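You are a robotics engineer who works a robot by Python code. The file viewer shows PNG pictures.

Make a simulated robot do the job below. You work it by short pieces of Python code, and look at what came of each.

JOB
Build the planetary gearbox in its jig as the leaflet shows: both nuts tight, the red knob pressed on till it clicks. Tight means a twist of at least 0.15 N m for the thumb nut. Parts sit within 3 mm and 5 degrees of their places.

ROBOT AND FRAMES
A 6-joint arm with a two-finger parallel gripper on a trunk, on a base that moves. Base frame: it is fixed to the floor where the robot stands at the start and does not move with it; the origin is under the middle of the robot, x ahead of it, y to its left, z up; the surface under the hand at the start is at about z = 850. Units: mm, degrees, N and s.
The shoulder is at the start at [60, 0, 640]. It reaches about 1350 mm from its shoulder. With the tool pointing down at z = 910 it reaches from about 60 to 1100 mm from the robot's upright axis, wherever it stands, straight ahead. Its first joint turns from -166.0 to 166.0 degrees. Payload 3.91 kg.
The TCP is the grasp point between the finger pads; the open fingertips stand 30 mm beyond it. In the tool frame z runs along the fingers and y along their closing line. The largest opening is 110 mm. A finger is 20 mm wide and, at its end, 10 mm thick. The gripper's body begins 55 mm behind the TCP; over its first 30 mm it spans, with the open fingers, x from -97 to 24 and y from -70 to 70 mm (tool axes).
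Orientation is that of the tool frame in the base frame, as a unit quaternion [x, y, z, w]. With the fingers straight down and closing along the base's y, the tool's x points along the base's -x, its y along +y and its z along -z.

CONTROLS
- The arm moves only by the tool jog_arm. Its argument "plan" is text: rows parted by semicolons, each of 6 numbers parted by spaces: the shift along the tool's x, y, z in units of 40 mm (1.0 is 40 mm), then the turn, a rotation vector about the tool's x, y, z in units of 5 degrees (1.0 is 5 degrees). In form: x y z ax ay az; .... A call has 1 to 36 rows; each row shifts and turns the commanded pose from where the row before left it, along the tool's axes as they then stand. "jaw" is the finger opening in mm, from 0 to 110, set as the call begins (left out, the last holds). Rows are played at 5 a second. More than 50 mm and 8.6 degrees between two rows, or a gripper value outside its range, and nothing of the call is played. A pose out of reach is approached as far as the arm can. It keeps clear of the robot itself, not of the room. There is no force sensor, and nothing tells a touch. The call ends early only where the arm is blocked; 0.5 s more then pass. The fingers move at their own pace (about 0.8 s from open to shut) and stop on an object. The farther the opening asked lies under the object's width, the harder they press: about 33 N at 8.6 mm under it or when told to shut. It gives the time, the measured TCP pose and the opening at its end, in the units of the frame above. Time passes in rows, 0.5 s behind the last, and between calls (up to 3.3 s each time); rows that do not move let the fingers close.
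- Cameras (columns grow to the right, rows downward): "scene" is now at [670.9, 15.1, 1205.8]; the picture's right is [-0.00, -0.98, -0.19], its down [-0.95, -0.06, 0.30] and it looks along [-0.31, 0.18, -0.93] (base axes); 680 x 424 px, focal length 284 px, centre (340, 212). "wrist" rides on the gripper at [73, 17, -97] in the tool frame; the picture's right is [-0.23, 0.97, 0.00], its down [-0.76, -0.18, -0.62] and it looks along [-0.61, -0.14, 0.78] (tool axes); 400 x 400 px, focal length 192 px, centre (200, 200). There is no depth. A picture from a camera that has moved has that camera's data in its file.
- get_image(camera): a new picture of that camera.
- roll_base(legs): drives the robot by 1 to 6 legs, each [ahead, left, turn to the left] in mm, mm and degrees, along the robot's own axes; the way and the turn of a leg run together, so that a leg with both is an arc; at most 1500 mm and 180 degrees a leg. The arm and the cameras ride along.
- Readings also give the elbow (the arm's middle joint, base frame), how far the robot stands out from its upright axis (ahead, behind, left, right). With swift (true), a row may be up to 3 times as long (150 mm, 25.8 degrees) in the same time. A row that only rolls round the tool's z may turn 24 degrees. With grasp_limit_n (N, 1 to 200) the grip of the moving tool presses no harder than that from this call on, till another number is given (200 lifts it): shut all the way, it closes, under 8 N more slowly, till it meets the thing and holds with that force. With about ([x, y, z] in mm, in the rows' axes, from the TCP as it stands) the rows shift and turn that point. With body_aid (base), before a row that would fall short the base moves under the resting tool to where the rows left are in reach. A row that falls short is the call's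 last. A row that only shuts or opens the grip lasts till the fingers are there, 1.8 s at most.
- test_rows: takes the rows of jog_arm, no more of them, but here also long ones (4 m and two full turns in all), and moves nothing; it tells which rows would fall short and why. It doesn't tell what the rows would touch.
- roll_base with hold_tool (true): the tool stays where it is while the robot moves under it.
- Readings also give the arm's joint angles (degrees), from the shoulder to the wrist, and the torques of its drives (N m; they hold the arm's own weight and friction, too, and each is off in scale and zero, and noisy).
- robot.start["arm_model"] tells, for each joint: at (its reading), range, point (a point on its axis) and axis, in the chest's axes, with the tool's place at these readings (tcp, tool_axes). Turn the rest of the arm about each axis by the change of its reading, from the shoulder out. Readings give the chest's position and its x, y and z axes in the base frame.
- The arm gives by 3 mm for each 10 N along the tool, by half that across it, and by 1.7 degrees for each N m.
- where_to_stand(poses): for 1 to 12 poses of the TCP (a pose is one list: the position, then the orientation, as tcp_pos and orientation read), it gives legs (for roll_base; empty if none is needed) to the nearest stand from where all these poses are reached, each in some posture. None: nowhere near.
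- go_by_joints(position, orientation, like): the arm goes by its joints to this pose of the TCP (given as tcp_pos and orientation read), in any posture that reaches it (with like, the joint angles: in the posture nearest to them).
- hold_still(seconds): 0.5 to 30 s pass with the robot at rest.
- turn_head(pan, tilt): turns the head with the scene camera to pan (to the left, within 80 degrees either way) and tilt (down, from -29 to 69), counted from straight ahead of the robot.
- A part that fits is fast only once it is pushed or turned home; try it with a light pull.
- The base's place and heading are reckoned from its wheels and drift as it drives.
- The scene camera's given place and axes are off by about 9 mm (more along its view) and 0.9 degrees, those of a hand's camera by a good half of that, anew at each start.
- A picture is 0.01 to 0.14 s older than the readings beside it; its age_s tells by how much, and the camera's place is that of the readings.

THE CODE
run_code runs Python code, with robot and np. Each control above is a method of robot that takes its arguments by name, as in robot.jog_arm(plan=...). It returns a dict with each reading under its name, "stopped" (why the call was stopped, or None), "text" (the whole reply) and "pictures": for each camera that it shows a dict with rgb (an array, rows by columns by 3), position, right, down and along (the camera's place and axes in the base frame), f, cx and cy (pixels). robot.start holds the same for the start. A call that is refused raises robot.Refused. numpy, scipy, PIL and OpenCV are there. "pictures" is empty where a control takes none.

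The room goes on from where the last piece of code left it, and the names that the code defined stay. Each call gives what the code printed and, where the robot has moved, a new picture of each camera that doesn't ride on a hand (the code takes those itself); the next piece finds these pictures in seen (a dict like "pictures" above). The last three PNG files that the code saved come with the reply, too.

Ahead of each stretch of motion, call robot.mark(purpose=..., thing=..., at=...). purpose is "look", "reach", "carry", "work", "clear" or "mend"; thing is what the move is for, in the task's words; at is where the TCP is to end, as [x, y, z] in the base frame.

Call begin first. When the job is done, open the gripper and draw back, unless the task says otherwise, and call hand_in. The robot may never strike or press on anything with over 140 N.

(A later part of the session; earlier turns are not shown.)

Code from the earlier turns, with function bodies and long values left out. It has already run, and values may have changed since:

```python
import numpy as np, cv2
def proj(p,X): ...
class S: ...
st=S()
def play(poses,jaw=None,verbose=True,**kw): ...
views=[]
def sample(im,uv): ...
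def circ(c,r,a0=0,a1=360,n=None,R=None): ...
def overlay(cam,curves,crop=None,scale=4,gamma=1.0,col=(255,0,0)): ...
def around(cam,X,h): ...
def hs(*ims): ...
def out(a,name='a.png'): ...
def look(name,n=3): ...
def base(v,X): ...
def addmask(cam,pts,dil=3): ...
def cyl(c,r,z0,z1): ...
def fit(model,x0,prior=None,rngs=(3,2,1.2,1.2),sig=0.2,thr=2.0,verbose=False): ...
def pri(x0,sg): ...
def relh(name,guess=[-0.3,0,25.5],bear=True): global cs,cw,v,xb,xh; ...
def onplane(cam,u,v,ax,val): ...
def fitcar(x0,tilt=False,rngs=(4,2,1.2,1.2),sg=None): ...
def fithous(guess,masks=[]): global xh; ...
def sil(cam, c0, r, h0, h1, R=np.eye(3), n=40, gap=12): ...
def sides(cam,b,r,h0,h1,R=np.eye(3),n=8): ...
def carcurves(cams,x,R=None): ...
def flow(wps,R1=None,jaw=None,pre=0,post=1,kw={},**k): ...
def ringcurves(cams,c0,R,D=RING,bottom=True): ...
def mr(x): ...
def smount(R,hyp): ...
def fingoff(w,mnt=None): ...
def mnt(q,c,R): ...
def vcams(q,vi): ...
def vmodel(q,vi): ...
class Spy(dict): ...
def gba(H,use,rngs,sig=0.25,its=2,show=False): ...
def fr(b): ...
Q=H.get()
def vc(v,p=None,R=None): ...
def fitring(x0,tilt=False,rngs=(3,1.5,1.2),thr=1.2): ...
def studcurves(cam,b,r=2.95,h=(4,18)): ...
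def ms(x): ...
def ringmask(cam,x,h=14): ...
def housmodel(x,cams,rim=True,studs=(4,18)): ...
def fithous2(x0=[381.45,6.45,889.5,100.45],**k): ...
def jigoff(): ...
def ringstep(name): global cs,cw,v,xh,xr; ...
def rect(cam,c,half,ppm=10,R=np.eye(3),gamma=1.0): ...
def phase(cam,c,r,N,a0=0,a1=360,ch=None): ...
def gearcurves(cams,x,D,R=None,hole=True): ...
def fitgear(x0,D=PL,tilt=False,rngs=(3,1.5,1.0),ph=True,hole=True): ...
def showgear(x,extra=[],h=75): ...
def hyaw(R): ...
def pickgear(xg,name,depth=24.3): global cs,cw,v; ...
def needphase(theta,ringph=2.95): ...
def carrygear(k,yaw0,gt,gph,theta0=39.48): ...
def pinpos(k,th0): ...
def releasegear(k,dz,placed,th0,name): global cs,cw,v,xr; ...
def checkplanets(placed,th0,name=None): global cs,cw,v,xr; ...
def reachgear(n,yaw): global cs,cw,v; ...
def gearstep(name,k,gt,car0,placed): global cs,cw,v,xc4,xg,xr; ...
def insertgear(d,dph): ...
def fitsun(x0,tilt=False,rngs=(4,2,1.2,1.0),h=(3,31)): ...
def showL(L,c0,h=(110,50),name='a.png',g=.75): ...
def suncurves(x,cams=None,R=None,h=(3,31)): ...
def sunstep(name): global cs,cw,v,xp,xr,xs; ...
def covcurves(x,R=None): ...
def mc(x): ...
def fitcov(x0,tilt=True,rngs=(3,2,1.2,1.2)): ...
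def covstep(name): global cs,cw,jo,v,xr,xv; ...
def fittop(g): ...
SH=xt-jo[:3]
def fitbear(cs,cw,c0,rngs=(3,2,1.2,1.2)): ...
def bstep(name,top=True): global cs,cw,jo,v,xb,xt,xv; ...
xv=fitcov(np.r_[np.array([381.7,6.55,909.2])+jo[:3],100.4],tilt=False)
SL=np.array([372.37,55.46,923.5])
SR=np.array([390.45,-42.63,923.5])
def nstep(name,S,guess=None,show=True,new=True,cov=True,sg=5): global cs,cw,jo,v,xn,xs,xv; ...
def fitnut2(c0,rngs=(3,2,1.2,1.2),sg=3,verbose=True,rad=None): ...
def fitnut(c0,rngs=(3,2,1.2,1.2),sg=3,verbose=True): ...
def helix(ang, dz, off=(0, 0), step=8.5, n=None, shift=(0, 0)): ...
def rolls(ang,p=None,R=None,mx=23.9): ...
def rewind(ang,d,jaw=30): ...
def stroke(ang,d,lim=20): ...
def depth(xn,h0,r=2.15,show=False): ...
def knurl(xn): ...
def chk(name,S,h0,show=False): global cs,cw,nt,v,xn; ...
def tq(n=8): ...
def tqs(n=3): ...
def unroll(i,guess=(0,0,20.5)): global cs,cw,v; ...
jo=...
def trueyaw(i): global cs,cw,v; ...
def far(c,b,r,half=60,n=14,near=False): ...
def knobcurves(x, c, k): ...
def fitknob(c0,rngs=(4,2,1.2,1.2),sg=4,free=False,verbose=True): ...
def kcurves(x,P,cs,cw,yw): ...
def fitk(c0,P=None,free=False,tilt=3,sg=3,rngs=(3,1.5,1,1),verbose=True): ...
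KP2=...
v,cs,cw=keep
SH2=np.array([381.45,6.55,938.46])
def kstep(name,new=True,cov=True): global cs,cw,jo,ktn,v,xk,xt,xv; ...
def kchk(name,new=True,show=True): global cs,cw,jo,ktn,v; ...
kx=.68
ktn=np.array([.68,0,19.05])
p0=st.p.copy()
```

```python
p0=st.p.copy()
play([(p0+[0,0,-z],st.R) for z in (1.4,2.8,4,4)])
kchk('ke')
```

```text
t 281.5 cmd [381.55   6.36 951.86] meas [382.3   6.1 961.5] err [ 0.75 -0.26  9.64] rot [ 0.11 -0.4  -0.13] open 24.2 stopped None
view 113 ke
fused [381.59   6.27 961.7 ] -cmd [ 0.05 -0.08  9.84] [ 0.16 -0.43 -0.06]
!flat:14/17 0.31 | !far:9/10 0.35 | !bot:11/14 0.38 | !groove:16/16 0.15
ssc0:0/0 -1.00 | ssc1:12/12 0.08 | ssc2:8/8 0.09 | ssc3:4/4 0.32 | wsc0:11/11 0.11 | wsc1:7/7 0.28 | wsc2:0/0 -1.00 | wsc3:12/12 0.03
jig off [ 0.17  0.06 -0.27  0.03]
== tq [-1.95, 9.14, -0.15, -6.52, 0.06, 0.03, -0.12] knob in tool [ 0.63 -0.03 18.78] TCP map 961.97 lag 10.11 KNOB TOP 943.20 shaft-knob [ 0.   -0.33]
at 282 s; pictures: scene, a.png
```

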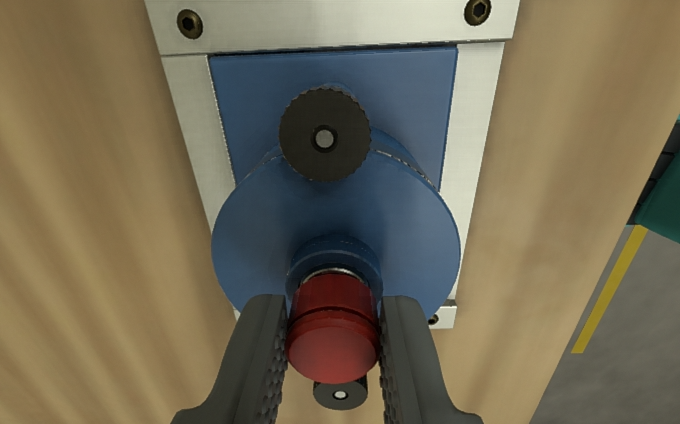

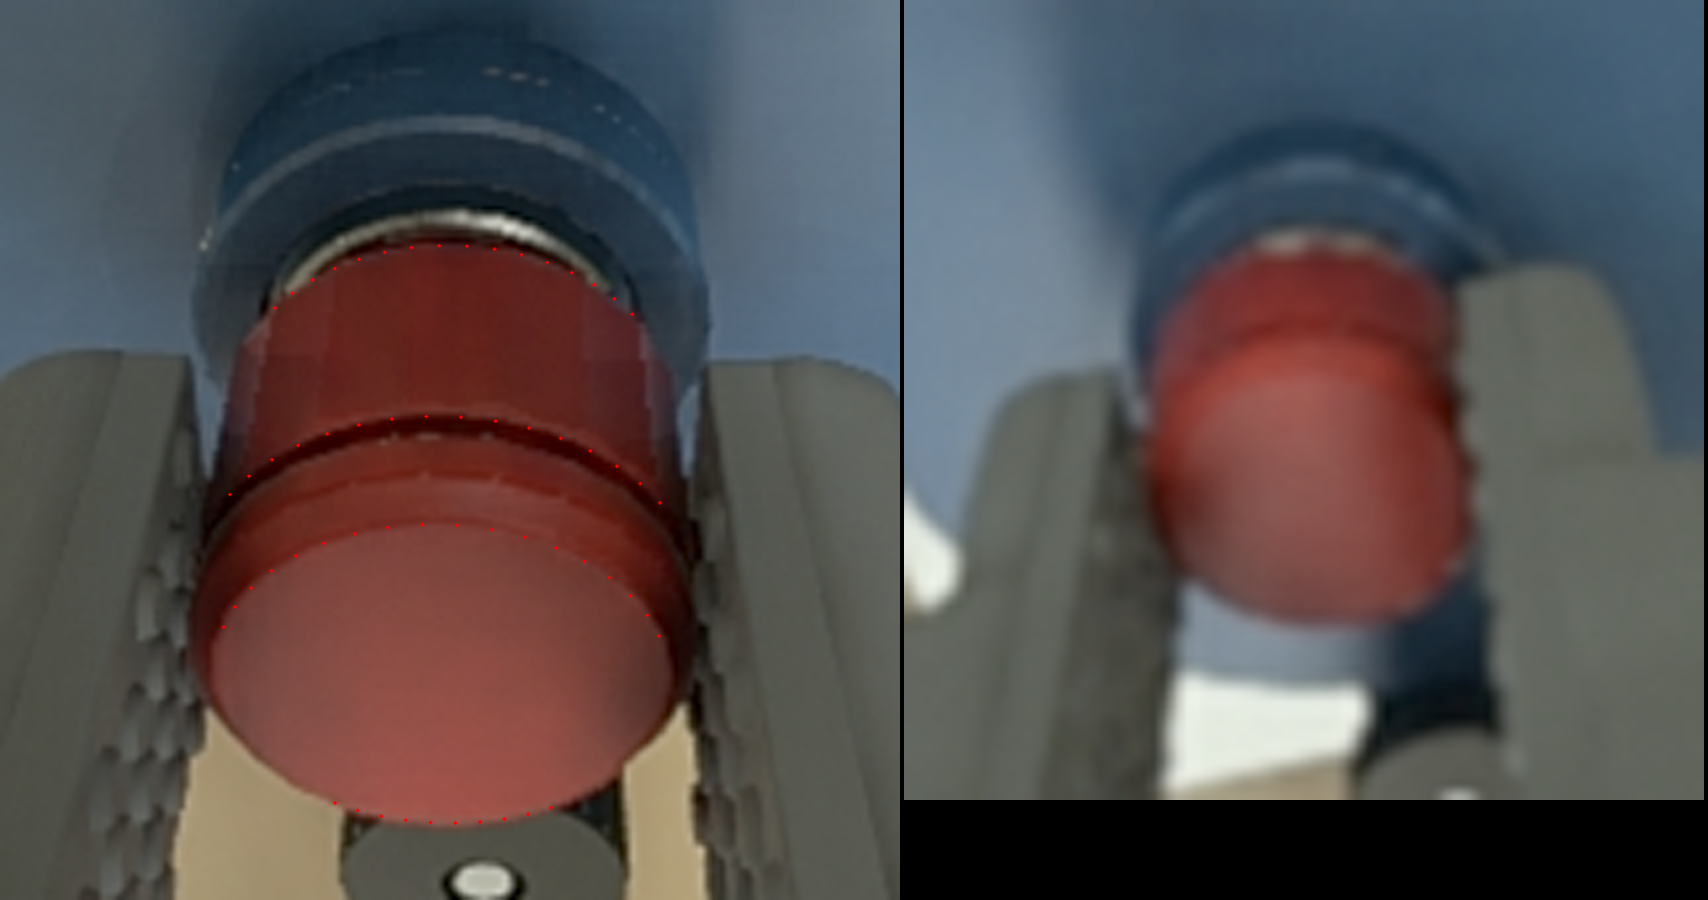

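```python
def covh():
    global xv
    for c in(cs,cw):
        for b,r_,z in((SL,11.8,924.5),(SR,11.8,924.5)): addmask(c,cyl(b+jo[:3],r_,912,z))
    xv=fitcov(np.r_[np.array([381.9,6.55,909.4])+jo[:3],100.4],tilt=False,rngs=(5,3,2,1.2,1.2)); print('== cover in map',xv[:3]-jo[:3]); return xv[2]-jo[2]
c0=covh()
p0=st.p.copy()
play([(p0+[0,0,z],st.R) for z in (3,6,9,11,12.2,13,13)])
kz,lag=kchk('kpull'); c1=covh(); print('knob-cover before %.2f now %.2f'%(943.2-c0,kz-c1))
```

```text
o:18/21 0.15 | o:18/18 0.18 | lug0:0/0 -1.00 | hole0:0/0 -1.00 | lug1:0/0 -1.00 | hole1:0/0 -1.00 | o:17/21 0.28 | o:14/17 0.30 | lug0:0/0 -1.00 | hole0:0/0 -1.00 | lug1:0/0 -1.00 | hole1:0/0 -1.00 | bo:17/18 0.12 | bi:3/12 0.86 | bo:11/12 0.15 | bi:0/0 -1.00
cover [382.05   7.1  908.78 100.42  -0.01  -0.  ] in tool [ 0.66  0.15 52.93]
== cover in map [381.88   7.04 909.05]
t 283.0 cmd [381.55   6.36 964.86] meas [382.    5.5 963.3] err [ 0.45 -0.86 -1.56] rot [-0.01  0.16 -0.05] open 24.4 stopped None
view 114 kpull
fused [382.21   6.2  963.19] -cmd [ 0.66 -0.16 -1.67] [ 0.06  0.1  -0.08]
!flat:14/18 0.23 | !far:9/10 0.24 | !bot:6/15 0.54 | !groove:15/15 0.07
ssc0:0/0 -1.00 | ssc1:11/12 0.18 | ssc2:8/8 0.14 | ssc3:4/5 0.36 | wsc0:10/10 0.08 | wsc1:7/7 0.31 | wsc2:0/0 -1.00 | wsc3:12/12 0.06
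jig off [ 0.16  0.05 -0.39  0.04]
== tq [-1.23, -0.21, -0.12, -24.7, 0.19, -0.31, -0.28] knob in tool [ 0.62 -0.02 18.33] TCP map 963.58 lag -1.28 KNOB TOP 945.26 shaft-knob [-0.47 -0.23]
o:17/21 0.13 | o:19/20 0.14 | lug0:0/0 -1.00 | hole0:0/0 -1.00 | lug1:0/0 -1.00 | hole1:0/0 -1.00 | o:20/22 0.32 | o:13/16 0.22 | lug0:0/0 -1.00 | hole0:0/0 -1.00 | lug1:0/0 -1.00 | hole1:0/0 -1.00 | bo:18/19 0.21 | bi:5/13 0.86 | bo:12/14 0.16 | bi:2/3 0.06
cover [382.08   7.08 908.63  99.89  -0.01   0.  ] in tool [ 0.83  0.08 54.56]
== cover in map [381.92   7.03 909.02]
knob-cover before 34.15 now 36.24
at 283 s; pictures: scene, a.png
```

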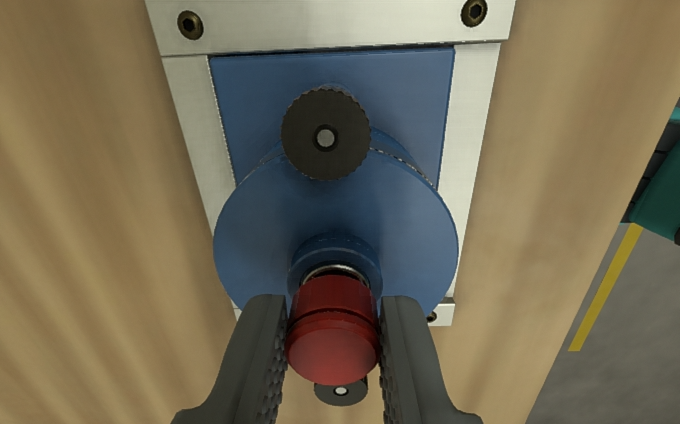

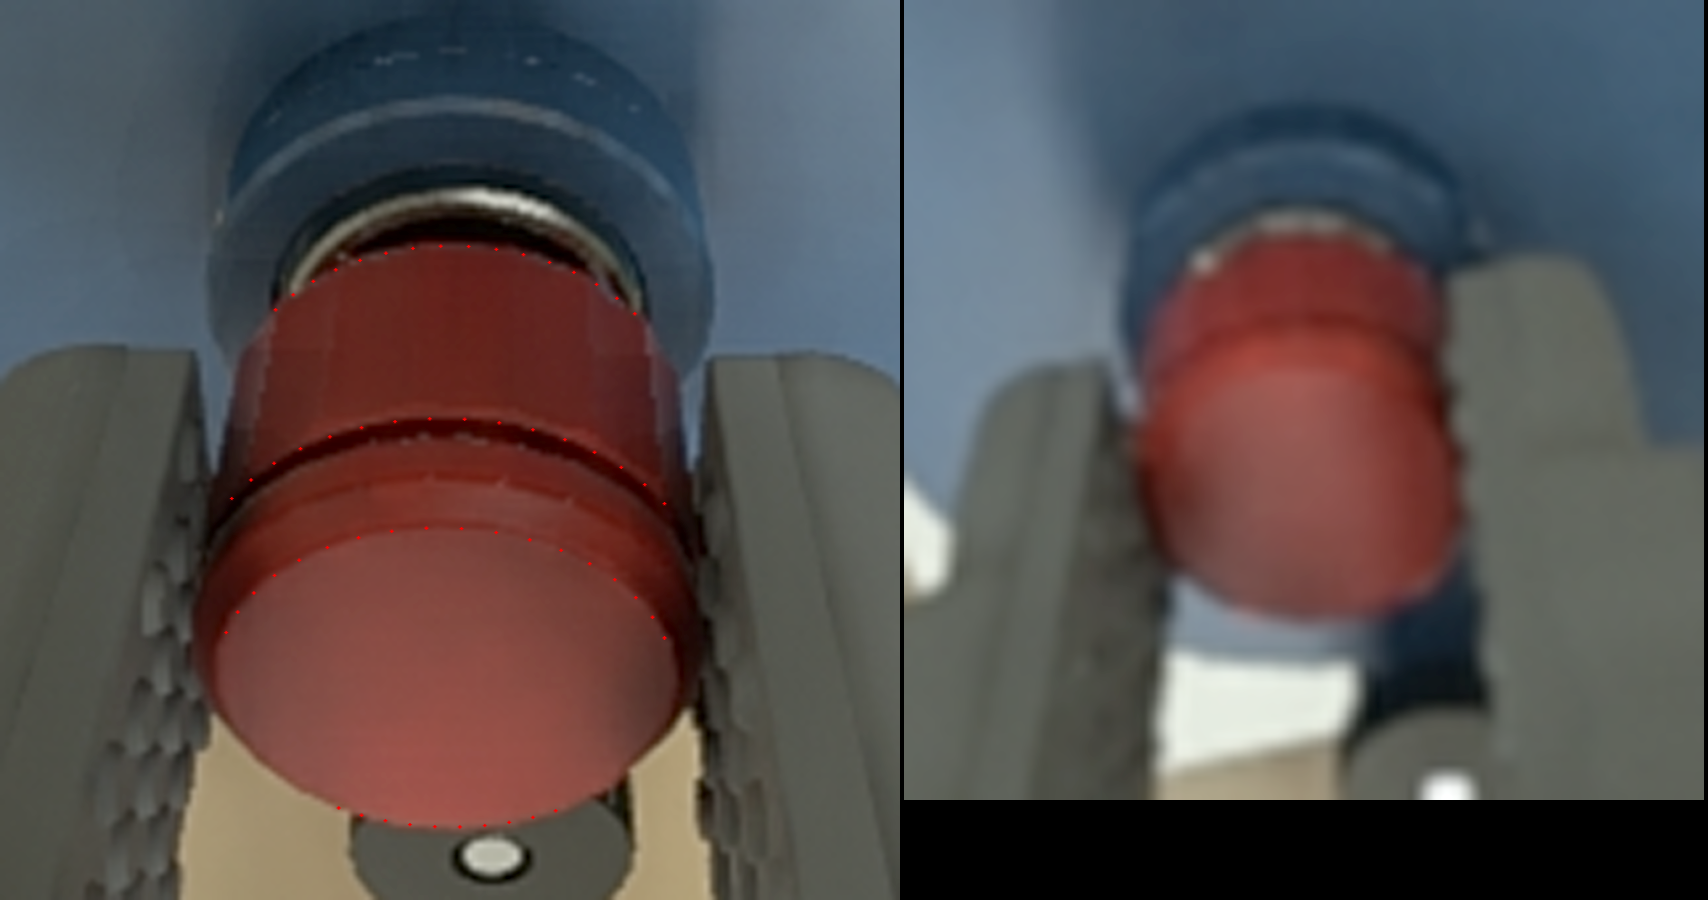

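```python
p0=st.p.copy()
play([(p0+[0,0,z],st.R) for z in (1,2,2,2)])
kz2,lag=kchk('kpull2'); c2=covh(); print('knob-cover before %.2f now %.2f'%(kz-c1,kz2-c2))
```

```text
t 284.0 cmd [381.55   6.36 966.86] meas [380.8   5.2 967.5] err [-0.75 -1.16  0.64] rot [ 0.08  0.09 -0.05] open 24.4 stopped None
view 115 kpull2
fused [381.64   5.59 967.58] -cmd [ 0.1  -0.77  0.72] [ 0.09  0.01 -0.07]
!flat:14/18 0.30 | !far:9/10 0.23 | !bot:5/13 0.58 | !groove:15/16 0.10
ssc0:0/0 -1.00 | ssc1:11/12 0.16 | ssc2:9/9 0.14 | ssc3:4/5 0.34 | wsc0:11/11 0.06 | wsc1:7/8 0.37 | wsc2:0/0 -1.00 | wsc3:12/12 0.03
jig off [-0.41 -0.35  0.41  0.06]
== tq [-2.16, 2.79, -0.68, -21.61, 0.21, -0.02, -0.19] knob in tool [ 0.63 -0.03 18.34] TCP map 967.17 lag 0.31 KNOB TOP 948.83 shaft-knob [-0.49 -0.03]
o:17/21 0.11 | o:20/22 0.14 | lug0:0/0 -1.00 | hole0:0/0 -1.00 | lug1:0/0 -1.00 | hole1:0/0 -1.00 | o:16/18 0.20 | o:14/18 0.31 | lug0:0/0 -1.00 | hole0:0/0 -1.00 | lug1:0/0 -1.00 | hole1:0/0 -1.00 | bo:20/21 0.11 | bi:6/19 0.65 | bo:12/15 0.22 | bi:5/7 0.20
cover [381.6    6.55 909.61  97.58  -0.01   0.01] in tool [ 0.87  0.08 57.97]
== cover in map [382.01   6.9  909.2 ]
knob-cover before 36.24 now 39.63
at 284 s; pictures: scene, a.png
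```

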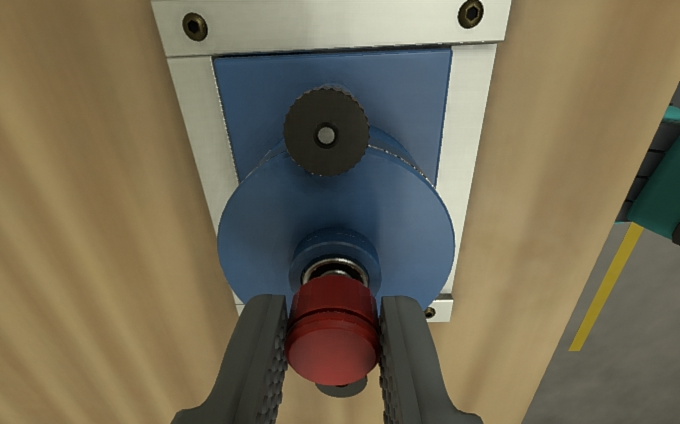

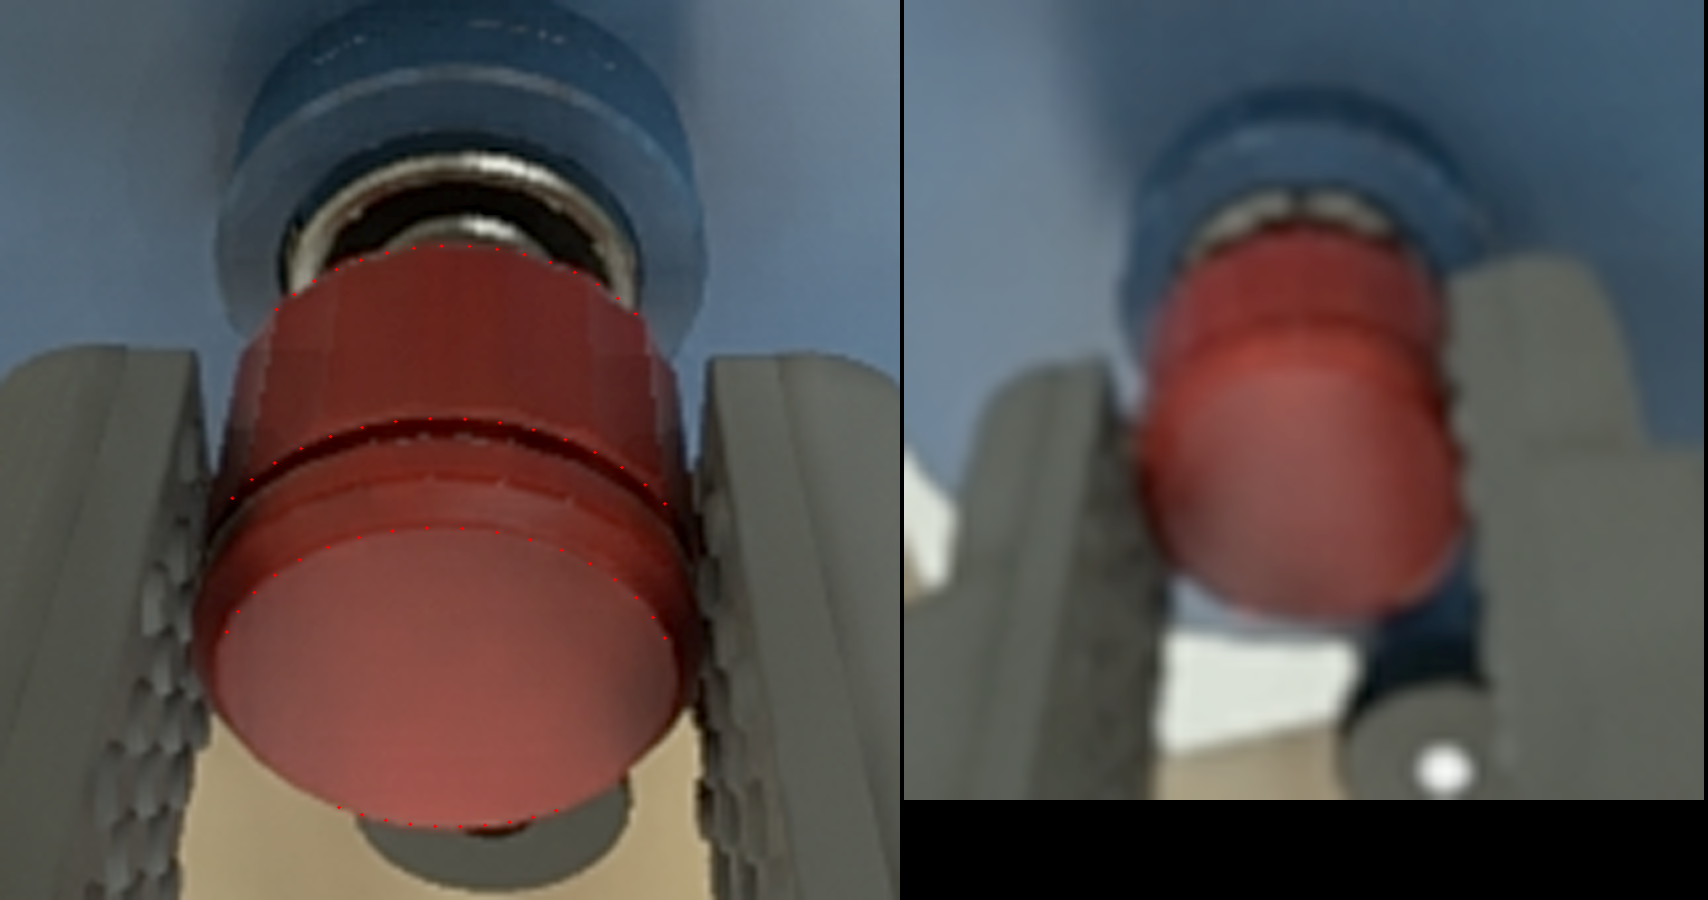

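```python
keep=(v,cs,cw)
v=views[47]; cs,cw=vc(v); jo=jigoff()
print({k:np.round(Q[k],1) for k in Q if np.size(Q[k])<8 and k not in('n1','n2')})
L=[]
for z,r in((902.2,10.4),):
    L+=[(c,circ(np.r_[SH[:2],z]+jo[:3],r)) for c in(cs,cw)]+[(c,circ(np.r_[SH[:2],z]+jo[:3],3.9,n=24)) for c in(cs,cw)]
showL(L,np.r_[SH[:2],903]+jo[:3],h=(50,28))
v,cs,cw=keep
```

```text
ssc0:12/12 0.11 | ssc1:4/4 0.12 | ssc2:11/12 0.08 | ssc3:0/0 -1.00 | wsc0:12/12 0.13 | wsc1:1/1 0.50 | wsc2:11/12 0.20 | wsc3:11/11 0.10
jig off [ 0.16  0.62  0.24 -0.01]
{'w': array([ 1. , -0.4,  5.3,  0.3,  0. ,  0.4, -0.1]), 's': array([ 0.3, -4.3, -0.9,  0.6, -0.3, -0.6, -0. ]), 'sb': array([-1.7, -1.7,  1.6,  0. , -0.1, -0. ]), 'fing': array([-0.7,  0.8, -0. ]), 'cover': array([ 448.7, -180.2,  855.8,   42.9,  865.7,   15.4,   11.7]), 'tray': array([366.6, 258.3, 859.1,  10.4, 168.9, 258.5]), 'b1': array([441.2, 408.2, 867. ,   9.4,   5.9,   9. ,   6.3]), 'b2': array([386.2, 413.3, 867. ]), 'g1': array([495.7, 355.7, 874.2]), 'g2': array([419.5, 293.2, 873.9]), 'g3': array([388.8, 357. , 874. ]), 'gr': array([3. , 2.6]), 'nr': array([3.2, 2.6]), 'Pl1': array([563.6, -83.6, 862.8]), 'Pl2': array([ 654.3, -424.5,  893.9]), 'Pl7': array([ 584.7, -180.8,  862.3]), 'Pl8': array([ 603.4, -278.7,  865.2]), 'Pl9': array([ 623.9, -378. ,  864.9]), 'Pl10': array([ 640.5, -261.5,  928.4]), 'Pl3': array([ 628.6, -381.9,  867.7]), 'bh': array([381.3,   6.3, 882.1]), 'v0': array([ 0.1,  0.4, -0.2,  0. , -0. , -0. ]), 'o0': array([0.1]), 'v1': array([ 0.3,  0.4, -0.7, -0.1, -0.1,  0. ]), 'o1': array([-0.1]), 'v2': array([-0.9,  0.5, -0.4, -0.1,  0. ,  0. ]), 'o2': array([0.]), 'v3': array([ 0.3, -0.6,  0.4, -0. ,  0. , -0. ]), 'o3': array([0.]), 'v4': array([ 0.2, -0.1, -0.4, -0. , -0.1, -0. ]), 'o4': array([-0.1]), 'v6':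 array([ 0.3, -0.2,  0.3,  0. , -0. ,  0. ]), 'o6': array([0.]), 'v9': array([-0. , -0. , -0.3,  0. ,  0. ,  0. ]), 'o9': array([-0.1]), 'v10': array([-0.4,  0. , -0.1,  0. , -0. , -0. ]), 'o10': array([0.]), 'v12': array([-0.1, -0.1,  0.3, -0. , -0. , -0. ]), 'o12': array([0.]), 'v13': array([ 0.1,  0.2, -1.2,  0. ,  0. ,  0. ]), 'o13': array([0.1]), 'v14': array([ 0.6,  0. ,  1.7, -0. ,  0.1,  0. ]), 'o14': array([-0.1]), 'v17': array([ 0. , -0.5,  0.2,  0. , -0.1, -0. ]), 'o17': array([0.]), 'v19': array([-0.6, -0. ,  0.4, -0. , -0. , -0. ]), 'o19': array([0.1]), 'v20': array([-0. , -0. , -0. ,  0.1, -0.1,  0. ]), 'o20': array([0.])}
at 284 s; pictures: a.png
```

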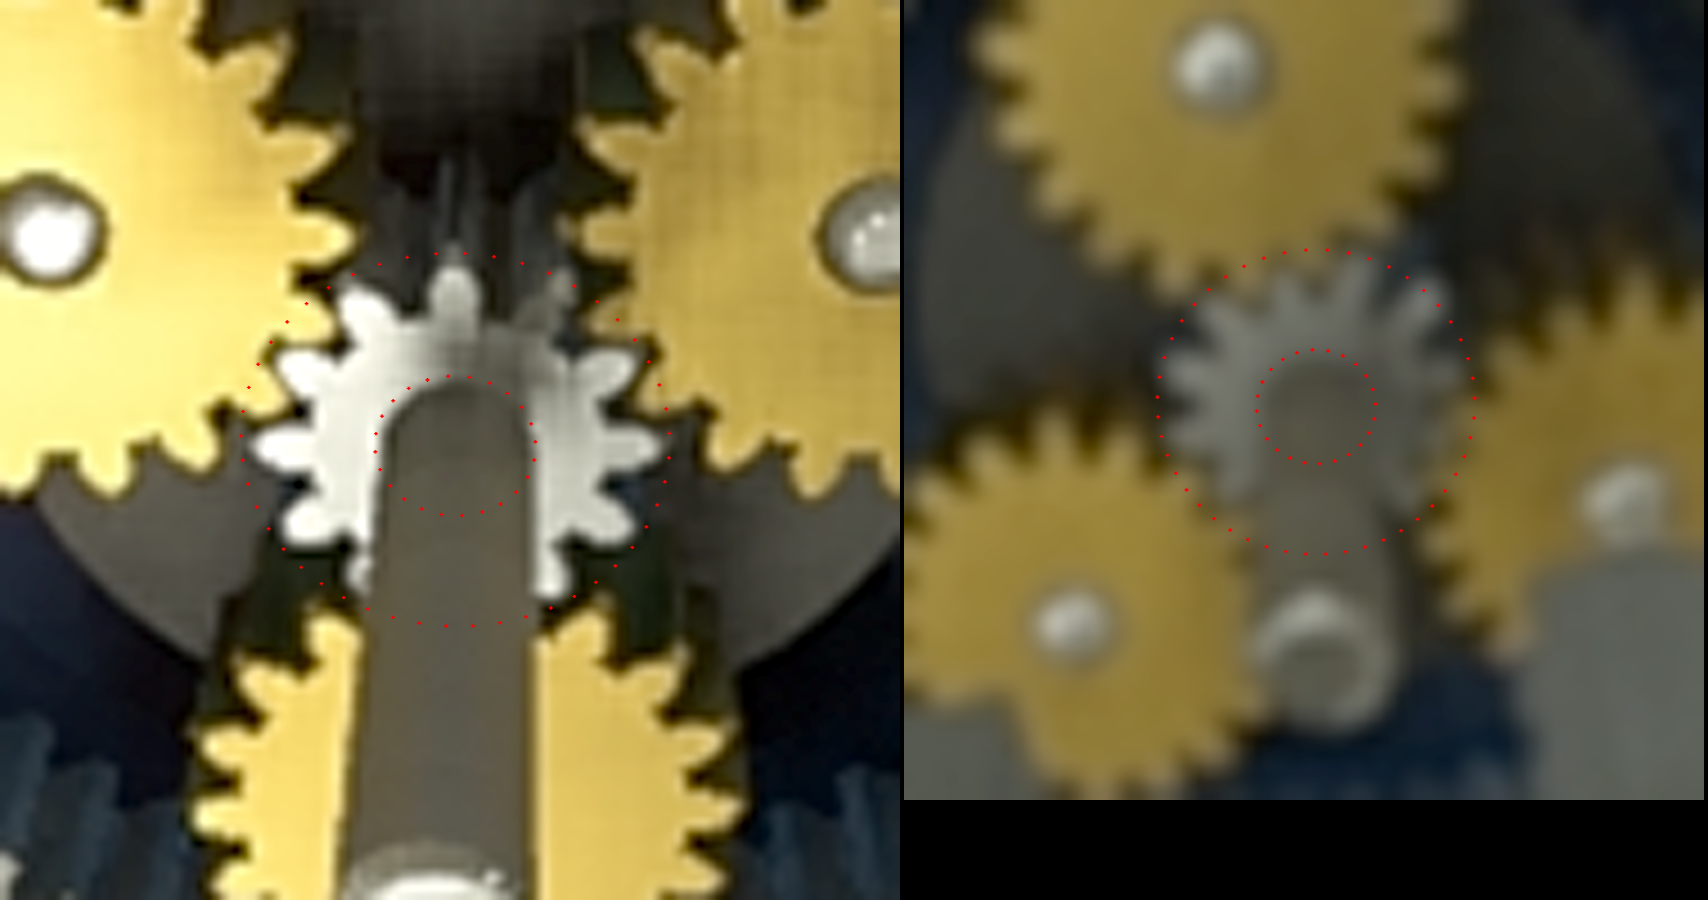

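```python
robot.mark(purpose='mend',thing='red knob',at=[381.6,6.4,958])
p0=st.p.copy()
play([(p0+[0,0,z],st.R) for z in (2.5,5.5,7.5,7.5)])
kchk('kclear',show=False)
p0=st.p.copy()
play([(p0+[0,0,-z],st.R) for z in (1.2,2.8,5,7.5,9.6,9.6)])
rec=[(st.p[2],)+kchk('kp0',show=False)+(st.last['joint torques'][3],)]
if rec[-1][2]<2:
  for k in range(6):
    play([(st.p+[0,0,-1.1],st.R)]*2,verbose=False)
    rec.append((st.p[2],)+kchk('kp%d'%(k+1),show=k==5)+(st.last['joint torques'][3],))
print(np.round(rec,2))
```

```text
t 284.9 cmd [381.55   6.36 974.36] meas [380.9   5.9 975. ] err [-0.65 -0.46  0.64] rot [ 0.01 -0.16 -0.13] open 24.4 stopped None
view 116 kclear
fused [381.47   6.25 975.17] -cmd [-0.08 -0.11  0.81] [ 0.08 -0.12 -0.09]
!flat:15/18 0.30 | !far:10/10 0.09 | !bot:8/15 0.49 | !groove:15/15 0.12
ssc0:0/0 -1.00 | ssc1:11/12 0.10 | ssc2:9/10 0.08 | ssc3:6/6 0.13 | wsc0:12/12 0.11 | wsc1:8/8 0.35 | wsc2:0/0 -1.00 | wsc3:12/12 0.05
jig off [-0.13 -0.38  0.31  0.03]
== tq [-1.8, 2.88, -0.07, -21.49, 0.19, 0.02, -0.14] knob in tool [ 0.65 -0.04 18.37] TCP map 974.86 lag 0.50 KNOB TOP 956.50 shaft-knob [-0.06 -0.75]
t 286.2 cmd [381.55   6.36 964.76] meas [381.1   5.9 965.7] err [-0.45 -0.46  0.94] rot [ 0.    0.   -0.13] open 24.4 stopped None
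view 117 kp0
fused [381.57   6.25 965.84] -cmd [ 0.02 -0.1   1.08] [ 0.09 -0.03 -0.09]
!flat:14/18 0.24 | !far:8/9 0.23 | !bot:5/11 0.58 | !groove:15/15 0.12
ssc0:0/0 -1.00 | ssc1:12/12 0.12 | ssc2:8/8 0.09 | ssc3:5/5 0.21 | wsc0:12/12 0.08 | wsc1:8/9 0.22 | wsc2:0/0 -1.00 | wsc3:12/12 0.06
jig off [ 0.19  0.02 -0.39  0.03]
== tq [-1.95, 1.18, -0.04, -21.1, -0.02, -0.21, -0.09] knob in tool [ 0.63 -0.04 18.34] TCP map 966.23 lag 1.47 KNOB TOP 947.90 shaft-knob [ 0.18 -0.33]
view 118 kp1
fused [382.27   6.37 965.51] -cmd [0.73 0.01 1.85] [ 0.06 -0.04 -0.1 ]
!flat:15/18 0.28 | !far:9/9 0.21 | !bot:6/14 0.56 | !groove:15/15 0.12
ssc0:0/0 -1.00 | ssc1:12/12 0.12 | ssc2:8/8 0.11 | ssc3:5/5 0.25 | wsc0:11/11 0.11 | wsc1:9/9 0.24 | wsc2:0/0 -1.00 | wsc3:12/12 0.06
jig off [0.52 0.15 0.14 0.03]
== tq [-1.79, 2.28, -0.73, -22.04, 0.29, -0.1, -0.18] knob in tool [ 0.63 -0.05 18.34] TCP map 965.37 lag 1.71 KNOB TOP 947.03 shaft-knob [-0.18 -0.3 ]
view 119 kp2
fused [382.05   6.01 964.67] -cmd [ 0.5  -0.34  2.11] [ 0.08 -0.09 -0.09]
!flat:14/18 0.29 | !far:8/9 0.24 | !bot:8/16 0.50 | !groove:15/15 0.06
ssc0:0/0 -1.00 | ssc1:12/12 0.08 | ssc2:8/8 0.11 | ssc3:5/5 0.22 | wsc0:11/11 0.12 | wsc1:8/8 0.28 | wsc2:0/0 -1.00 | wsc3:12/12 0.09
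jig off [ 0.29 -0.03  0.59  0.02]
== tq [-2.5, 1.67, -0.01, -21.54, 0.02, -0.18, -0.16] knob in tool [ 0.62 -0.   18.34] TCP map 964.08 lag 1.52 KNOB TOP 945.75 shaft-knob [-0.25 -0.14]
view 120 kp3
fused [382.18   7.01 962.71] -cmd [0.63 0.65 1.25] [ 0.06 -0.09 -0.12]
!flat:14/18 0.39 | !far:9/10 0.17 | !bot:3/16 0.63 | !groove:16/16 0.10
ssc0:0/0 -1.00 | ssc1:11/12 0.18 | ssc2:8/8 0.13 | ssc3:5/5 0.29 | wsc0:12/12 0.11 | wsc1:6/7 0.24 | wsc2:0/0 -1.00 | wsc3:12/12 0.06
jig off [ 0.73  0.33 -0.54  0.  ]
== tq [-2.53, 2.87, -0.25, -21.15, 0.21, 0.12, -0.17] knob in tool [ 0.61 -0.   18.32] TCP map 963.25 lag 1.79 KNOB TOP 944.93 shaft-knob [ 0.05 -0.75]
view 121 kp4
fused [381.99   7.08 962.08] -cmd [0.45 0.72 1.72] [ 0.08 -0.02 -0.1 ]
!flat:14/18 0.25 | !far:10/10 0.21 | !bot:7/15 0.53 | !groove:16/16 0.10
ssc0:0/0 -1.00 | ssc1:11/12 0.12 | ssc2:8/8 0.16 | ssc3:4/4 0.29 | wsc0:11/11 0.17 | wsc1:7/7 0.25 | wsc2:0/0 -1.00 | wsc3:12/12 0.06
jig off [-0.02  0.46 -0.05  0.01]
== tq [-2.75, 2.68, -1.34, -21.07, 0.14, -0.34, -0.22] knob in tool [ 0.61 -0.03 18.32] TCP map 962.13 lag 1.77 KNOB TOP 943.81 shaft-knob [-0.46 -0.7 ]
view 122 kp5
fused [381.82   7.   962.03] -cmd [0.27 0.64 2.77] [ 0.1  -0.14 -0.1 ]
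!flat:15/18 0.32 | !far:10/10 0.27 | !bot:8/13 0.46 | !groove:16/16 0.14
ssc0:0/0 -1.00 | ssc1:12/12 0.14 | ssc2:8/8 0.10 | ssc3:4/4 0.23 | wsc0:11/11 0.09 | wsc1:7/7 0.29 | wsc2:0/0 -1.00 | wsc3:12/12 0.06
jig off [0.   0.42 0.4  0.02]
== tq [-1.83, 4.09, 0.14, -18.27, 0.15, 0.1, -0.18] knob in tool [ 0.62 -0.05 18.33] TCP map 961.63 lag 2.37 KNOB TOP 943.30 shaft-knob [-0.28 -0.67]
view 123 kp6
fused [381.93   6.85 961.89] -cmd [0.38 0.49 3.73] [ 0.12 -0.2  -0.08]
!flat:15/18 0.27 | !far:9/10 0.27 | !bot:10/15 0.35 | !groove:15/15 0.14
ssc0:0/0 -1.00 | ssc1:11/12 0.18 | ssc2:8/8 0.09 | ssc3:4/4 0.29 | wsc0:11/11 0.09 | wsc1:7/7 0.31 | wsc2:0/0 -1.00 | wsc3:12/12 0.06
jig off [0.18 0.3  0.3  0.04]
== tq [-1.54, 4.53, -0.25, -17.24, 0.19, 0.07, -0.17] knob in tool [ 0.62 -0.06 18.32] TCP map 961.59 lag 3.43 KNOB TOP 943.27 shaft-knob [-0.22 -0.64]
[[964.76 947.9    1.47 -21.1 ]
 [963.66 947.03   1.71 -22.04]
 [962.56 945.75   1.52 -21.54]
 [961.46 944.93   1.79 -21.15]
 [960.36 943.81   1.77 -21.07]
 [959.26 943.3    2.37 -18.27]
 [958.16 943.27   3.43 -17.24]]
at 289 s; pictures: scene, a.png
```

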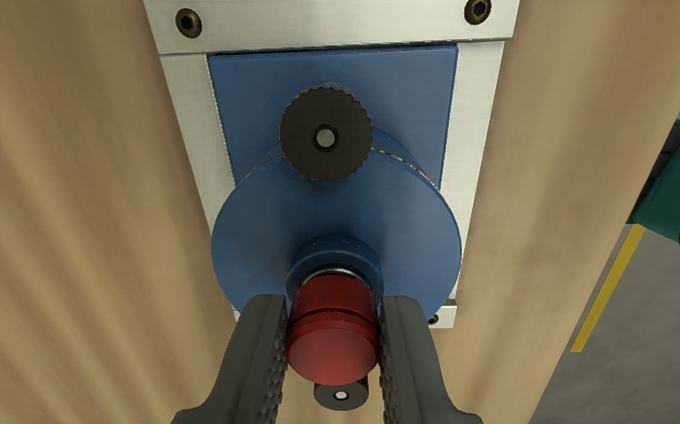

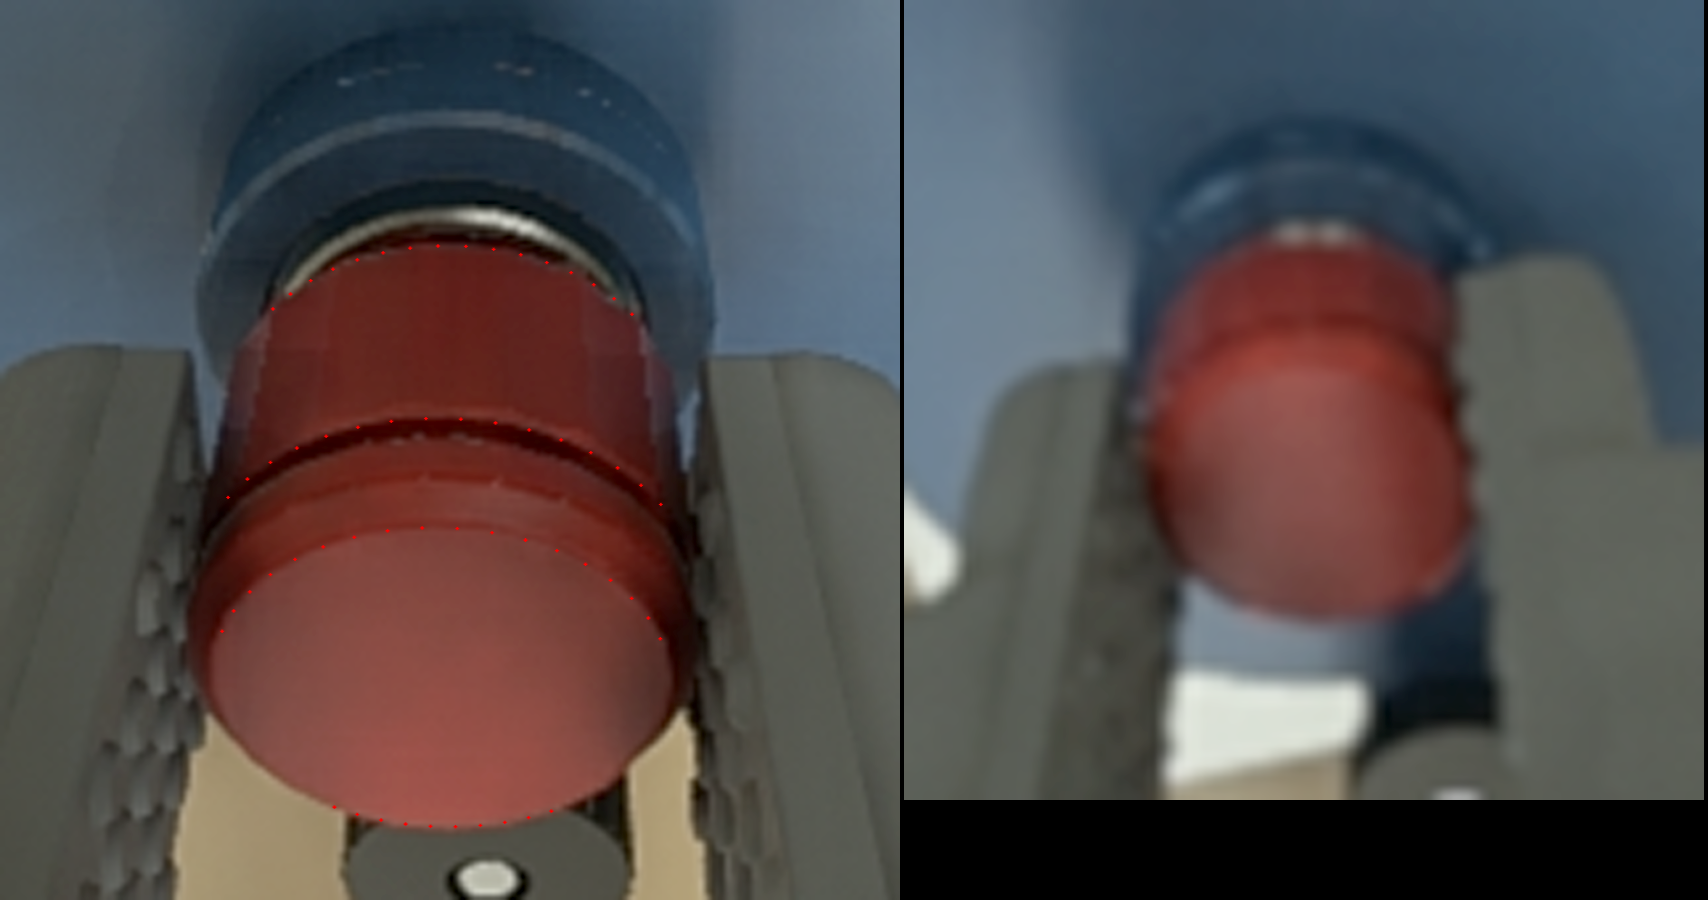

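```python
import io,contextlib
def kheight(i,kz):
    global v,cs,cw,jo,ktn
    v=views[i]; cs,cw=vc(v); ktn=np.array([.63,0,kz])
    with contextlib.redirect_stdout(io.StringIO()):
        top,_=kchk('',new=False,show=False); X=base(v,ktn)
        c=covh()
        # nuts' stud tips and holes
        o=[]
        for S,cams in((SR,(cs,)),(SL,(cs,cw))):
            g=np.r_[S[:2]+[.5,.3],923.9]+jo[:3]
            mk=lambda x:[(cam,circ(x[:3]-[0,0,.3],2.15 if cam is cs else 2.3,n=20),0,'!t') for cam in cams]
            o.append(fit(mk,g,pri(g,[1,1,.01 if len(cams)==1 else 1]),rngs=(3,1.5,1))-jo[:3])
    print(i,v['name'],'tq3 %.1f'%v['r']['joint torques'][3],'in tool %.2f'%ktn[2],'top(jig) %.2f'%top,'top(cover) %.2f'%(top-c+909.1),'top(left nut) %.2f'%(top-o[1][2]+923.9))
keep=(v,cs,cw,ktn.copy())
for i,kz in((110,19),(111,19),(112,19),(113,18.8),(114,18.3),(120,18.3),(121,18.3),(122,18.3),(123,18.3)): kheight(i,kz)
v,cs,cw,ktn=keep
# shaft top again, against the same jig map, in the views where it stood free
for i in (62,66,67,72,89,90,91,92):
    v=views[i]; cs,cw=vc(v)
    with contextlib.redirect_stdout(io.StringIO()): jo=jigoff()
    g=SH2+[.3,.2,0]+jo[:3]; u=proj(cs,g); w=proj(cw,g)
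    print(i,'scene',np.round(u),'wrist',np.round(w))
v,cs,cw,ktn=keep
```

```text
110 kb tq3 -21.5 in tool 19.01 top(jig) 946.19 top(cover) 946.21 top(left nut) 946.10
111 kc tq3 -19.6 in tool 19.02 top(jig) 943.55 top(cover) 943.63 top(left nut) 943.32
112 kd tq3 -12.4 in tool 19.00 top(jig) 943.18 top(cover) 943.27 top(left nut) 943.05
113 ke tq3 -6.5 in tool 18.78 top(jig) 943.20 top(cover) 943.25 top(left nut) 942.96
114 kpull tq3 -24.7 in tool 18.32 top(jig) 945.26 top(cover) 945.34 top(left nut) 945.09
120 kp3 tq3 -21.1 in tool 18.32 top(jig) 944.93 top(cover) 944.94 top(left nut) 944.75
121 kp4 tq3 -21.1 in tool 18.32 top(jig) 943.81 top(cover) 943.83 top(left nut) 943.56
122 kp5 tq3 -18.3 in tool 18.33 top(jig) 943.30 top(cover) 943.35 top(left nut) 943.07
123 kp6 tq3 -17.2 in tool 18.32 top(jig) 943.27 top(cover) 943.31 top(left nut) 943.06
62 scene [330. 367.] wrist [199. 186.]
66 scene [195. 376.] wrist [262. 135.]
67 scene [185. 393.] wrist [265. 137.]
72 scene [165. 432.] wrist [269. 149.]
89 scene [545. 253.] wrist [158. 217.]
90 scene [559. 267.] wrist [157. 222.]
91 scene [579. 289.] wrist [157. 227.]
92 scene [562. 401.] wrist [127. 199.]
at 289 s; pictures: none, as the robot has not moved
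```

```python
keep=(v,cs,cw,ktn.copy()); ims=[]
for i in (62,66,67,89,90,91,92):
    v=views[i]; cs,cw=vc(v)
    with contextlib.redirect_stdout(io.StringIO()): jo=jigoff()
    g=SH2+[.3,.2,0]+jo[:3]
    # scene camera alone: the tip's flat, and the bearing's rings, share one axis
    b0=np.r_[g[:2],921.9+jo[2]]
    for c in(cs,cw): addmask(c,cyl(g,4.4,921+jo[2],939+jo[2]))
    mb=lambda x:[(c,circ(x[:3],r,n=32),0,'b') for c,rs in((cs,(9.56,5.87)),(cw,(8.9,6.48))) for r in rs]
    xb=fit(mb,b0,pri(b0,[1,1,.3]),rngs=(3,1.5,1))
    mk=lambda x:[(cs,circ(x[:3],x[3],n=24),0,'!t')]
    x0=np.r_[xb[:2],g[2],2.8]; x=fit(mk,x0,pri(x0,[.05,.05,2,.2]),rngs=(4,2,1.2),verbose=False)
    print(i,'bearing',xb-jo[:3],'tip z %.2f r %.2f'%(x[2]-jo[2],x[3]),'tip-bearing %.2f'%(x[2]-xb[2]))
    ims.append(cv2.resize(overlay(cs,[mk(x)[0][1]],around(cs,x[:3],22),scale=8),(260,260)))
out(hs(*ims),'a.png')
v=views[106]; cs,cw=vc(v); X=base(v,[.71,-.44,20.63]); yw=hyaw(v['R']); hh=np.linspace(0,17,171)
for r in(12.3,12.7):
    pts=X+np.c_[np.full(171,r*np.cos(np.radians(yw))),np.full(171,r*np.sin(np.radians(yw))),-hh]; s=sample(cs['rgb'].astype(float),proj(cs,pts))[:,0]; print(r,'darkest at',hh[np.argmin(s[:100])],np.round(s[25:60:2]))
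v,cs,cw,ktn=keep
```

```text
62 bearing [381.36   6.58 921.87] tip z 937.63 r 2.84 tip-bearing 15.76
66 bearing [381.78   6.62 922.28] tip z 938.03 r 3.20 tip-bearing 15.75
67 bearing [381.84   6.61 922.17] tip z 938.00 r 3.14 tip-bearing 15.83
89 bearing [381.48   7.33 922.08] tip z 937.80 r 3.28 tip-bearing 15.73
90 bearing [381.97   7.05 921.51] tip z 937.94 r 3.10 tip-bearing 16.44
91 bearing [382.09   7.26 921.75] tip z 938.21 r 3.07 tip-bearing 16.47
92 bearing [381.49   7.39 921.97] tip z 938.51 r 3.29 tip-bearing 16.54
12.3 darkest at 4.1000000000000005 [75. 73. 72. 70. 71. 63. 42. 32. 27. 29. 34. 45. 66. 90. 90. 88. 84. 81.]
12.7 darkest at 3.7 [72. 70. 71. 64. 42. 32. 27. 29. 34. 46. 66. 91. 90. 88. 84. 81. 79. 78.]
at 289 s; pictures: a.png
```

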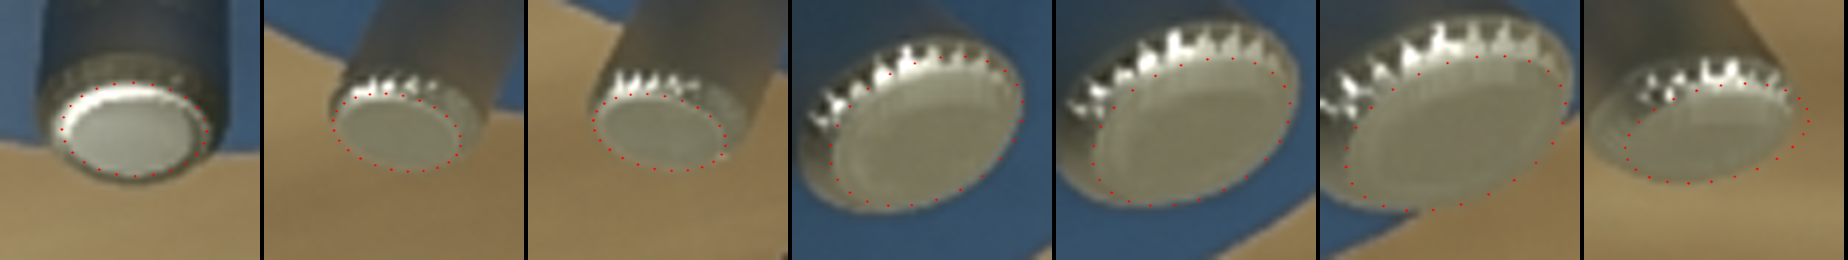

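```python
robot.mark(purpose='work',thing='red knob',at=[381.6,6.4,961])
p0=st.p.copy()
r=play([(p0+[0,0,-z],st.R) for z in (2.5,5.5,8.5,11)])
if r['stopped'] is None:
    v,cs,cw=look('kfirm',n=1); ifirm=len(views)-1
    p1=st.p.copy()
    play([(p1+[0,0,z],st.R) for z in (3.5,7,9.5,11,11)])
    v2=look('keased')
    v,cs,cw=views[ifirm],*vc(views[ifirm]); print(v['r']['joint torques']); ktn=np.array([.63,0,17.8]); kheight(ifirm,17.8)
    v,cs,cw=v2; kchk('',new=False); kheight(len(views)-1,ktn[2])
```

```text
t 290.3 cmd [381.55   6.36 947.16] meas [381.9   6.9 958.1] err [ 0.35  0.54 10.94] rot [ 0.1  -0.24 -0.05] open 24.6 stopped None
view 124 kfirm
fused [381.96   7.06 958.05] -cmd [ 0.41  0.7  10.89] [ 0.15 -0.23 -0.04]
t 291.5 cmd [381.55   6.36 958.16] meas [382.6   6.6 958.5] err [1.05 0.24 0.34] rot [ 0.09 -0.08 -0.05] open 24.3 stopped None
view 125 keased
fused [382.03   6.64 958.04] -cmd [ 0.49  0.29 -0.12] [ 0.07 -0.07 -0.09]
[-2.44, 9.67, -0.65, -7.99, 0.16, -0.12, -0.16]
124 kfirm tq3 -8.0 in tool 17.64 top(jig) 940.66 top(cover) 940.63 top(left nut) 940.39
!flat:4/10 0.86 | !far:0/0 -1.00 | !bot:8/14 0.33 | !groove:2/2 0.33
ssc0:0/0 -1.00 | ssc1:11/12 0.12 | ssc2:7/7 0.09 | ssc3:3/4 0.36 | wsc0:9/10 0.10 | wsc1:7/7 0.29 | wsc2:0/0 -1.00 | wsc3:12/12 0.06
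jig off [0.3  0.21 0.15 0.02]
== tq [-1.61, 2.6, -0.13, -22.62, 0.06, -0.12, -0.19] knob in tool [ 0.68  0.02 17.58] TCP map 957.89 lag -0.27 KNOB TOP 940.32 shaft-knob [-0.23 -0.58]
125 keased tq3 -22.6 in tool 17.22 top(jig) 940.67 top(cover) 940.79 top(left nut) 940.57
at 291 s; pictures: scene, a.png
```

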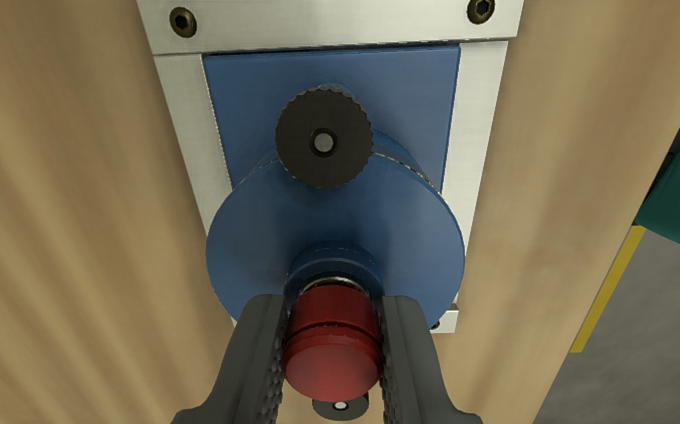

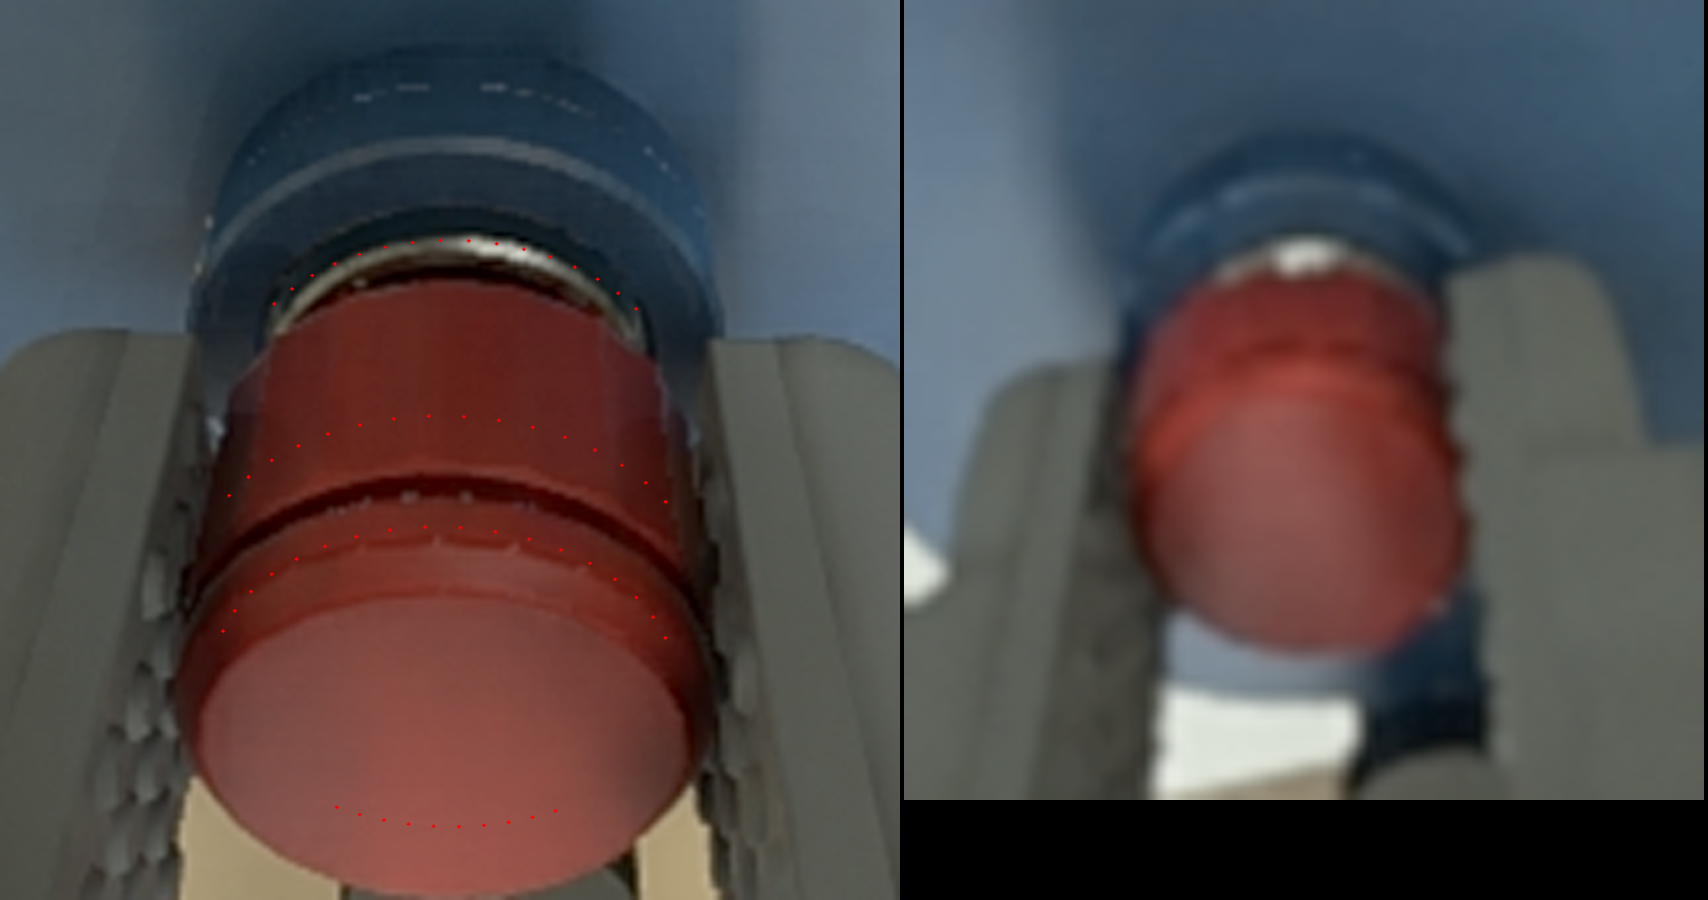

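```python
kheight(124,14.6); kheight(125,14.2); kchk('',new=False)
```

```text
124 kfirm tq3 -8.0 in tool 15.04 top(jig) 943.26 top(cover) 943.23 top(left nut) 942.99
125 keased tq3 -22.6 in tool 14.14 top(jig) 943.76 top(cover) 943.85 top(left nut) 943.65
!flat:12/18 0.39 | !far:8/10 0.25 | !bot:7/15 0.56 | !groove:16/16 0.17
ssc0:0/0 -1.00 | ssc1:11/12 0.12 | ssc2:7/7 0.09 | ssc3:3/4 0.36 | wsc0:9/10 0.10 | wsc1:7/7 0.29 | wsc2:0/0 -1.00 | wsc3:12/12 0.06
jig off [0.3  0.21 0.15 0.02]
== tq [-1.61, 2.6, -0.13, -22.62, 0.06, -0.12, -0.19] knob in tool [ 0.62 -0.01 14.14] TCP map 957.89 lag -0.27 KNOB TOP 943.76 shaft-knob [-0.21 -0.51]
at 291 s; pictures: a.png
```

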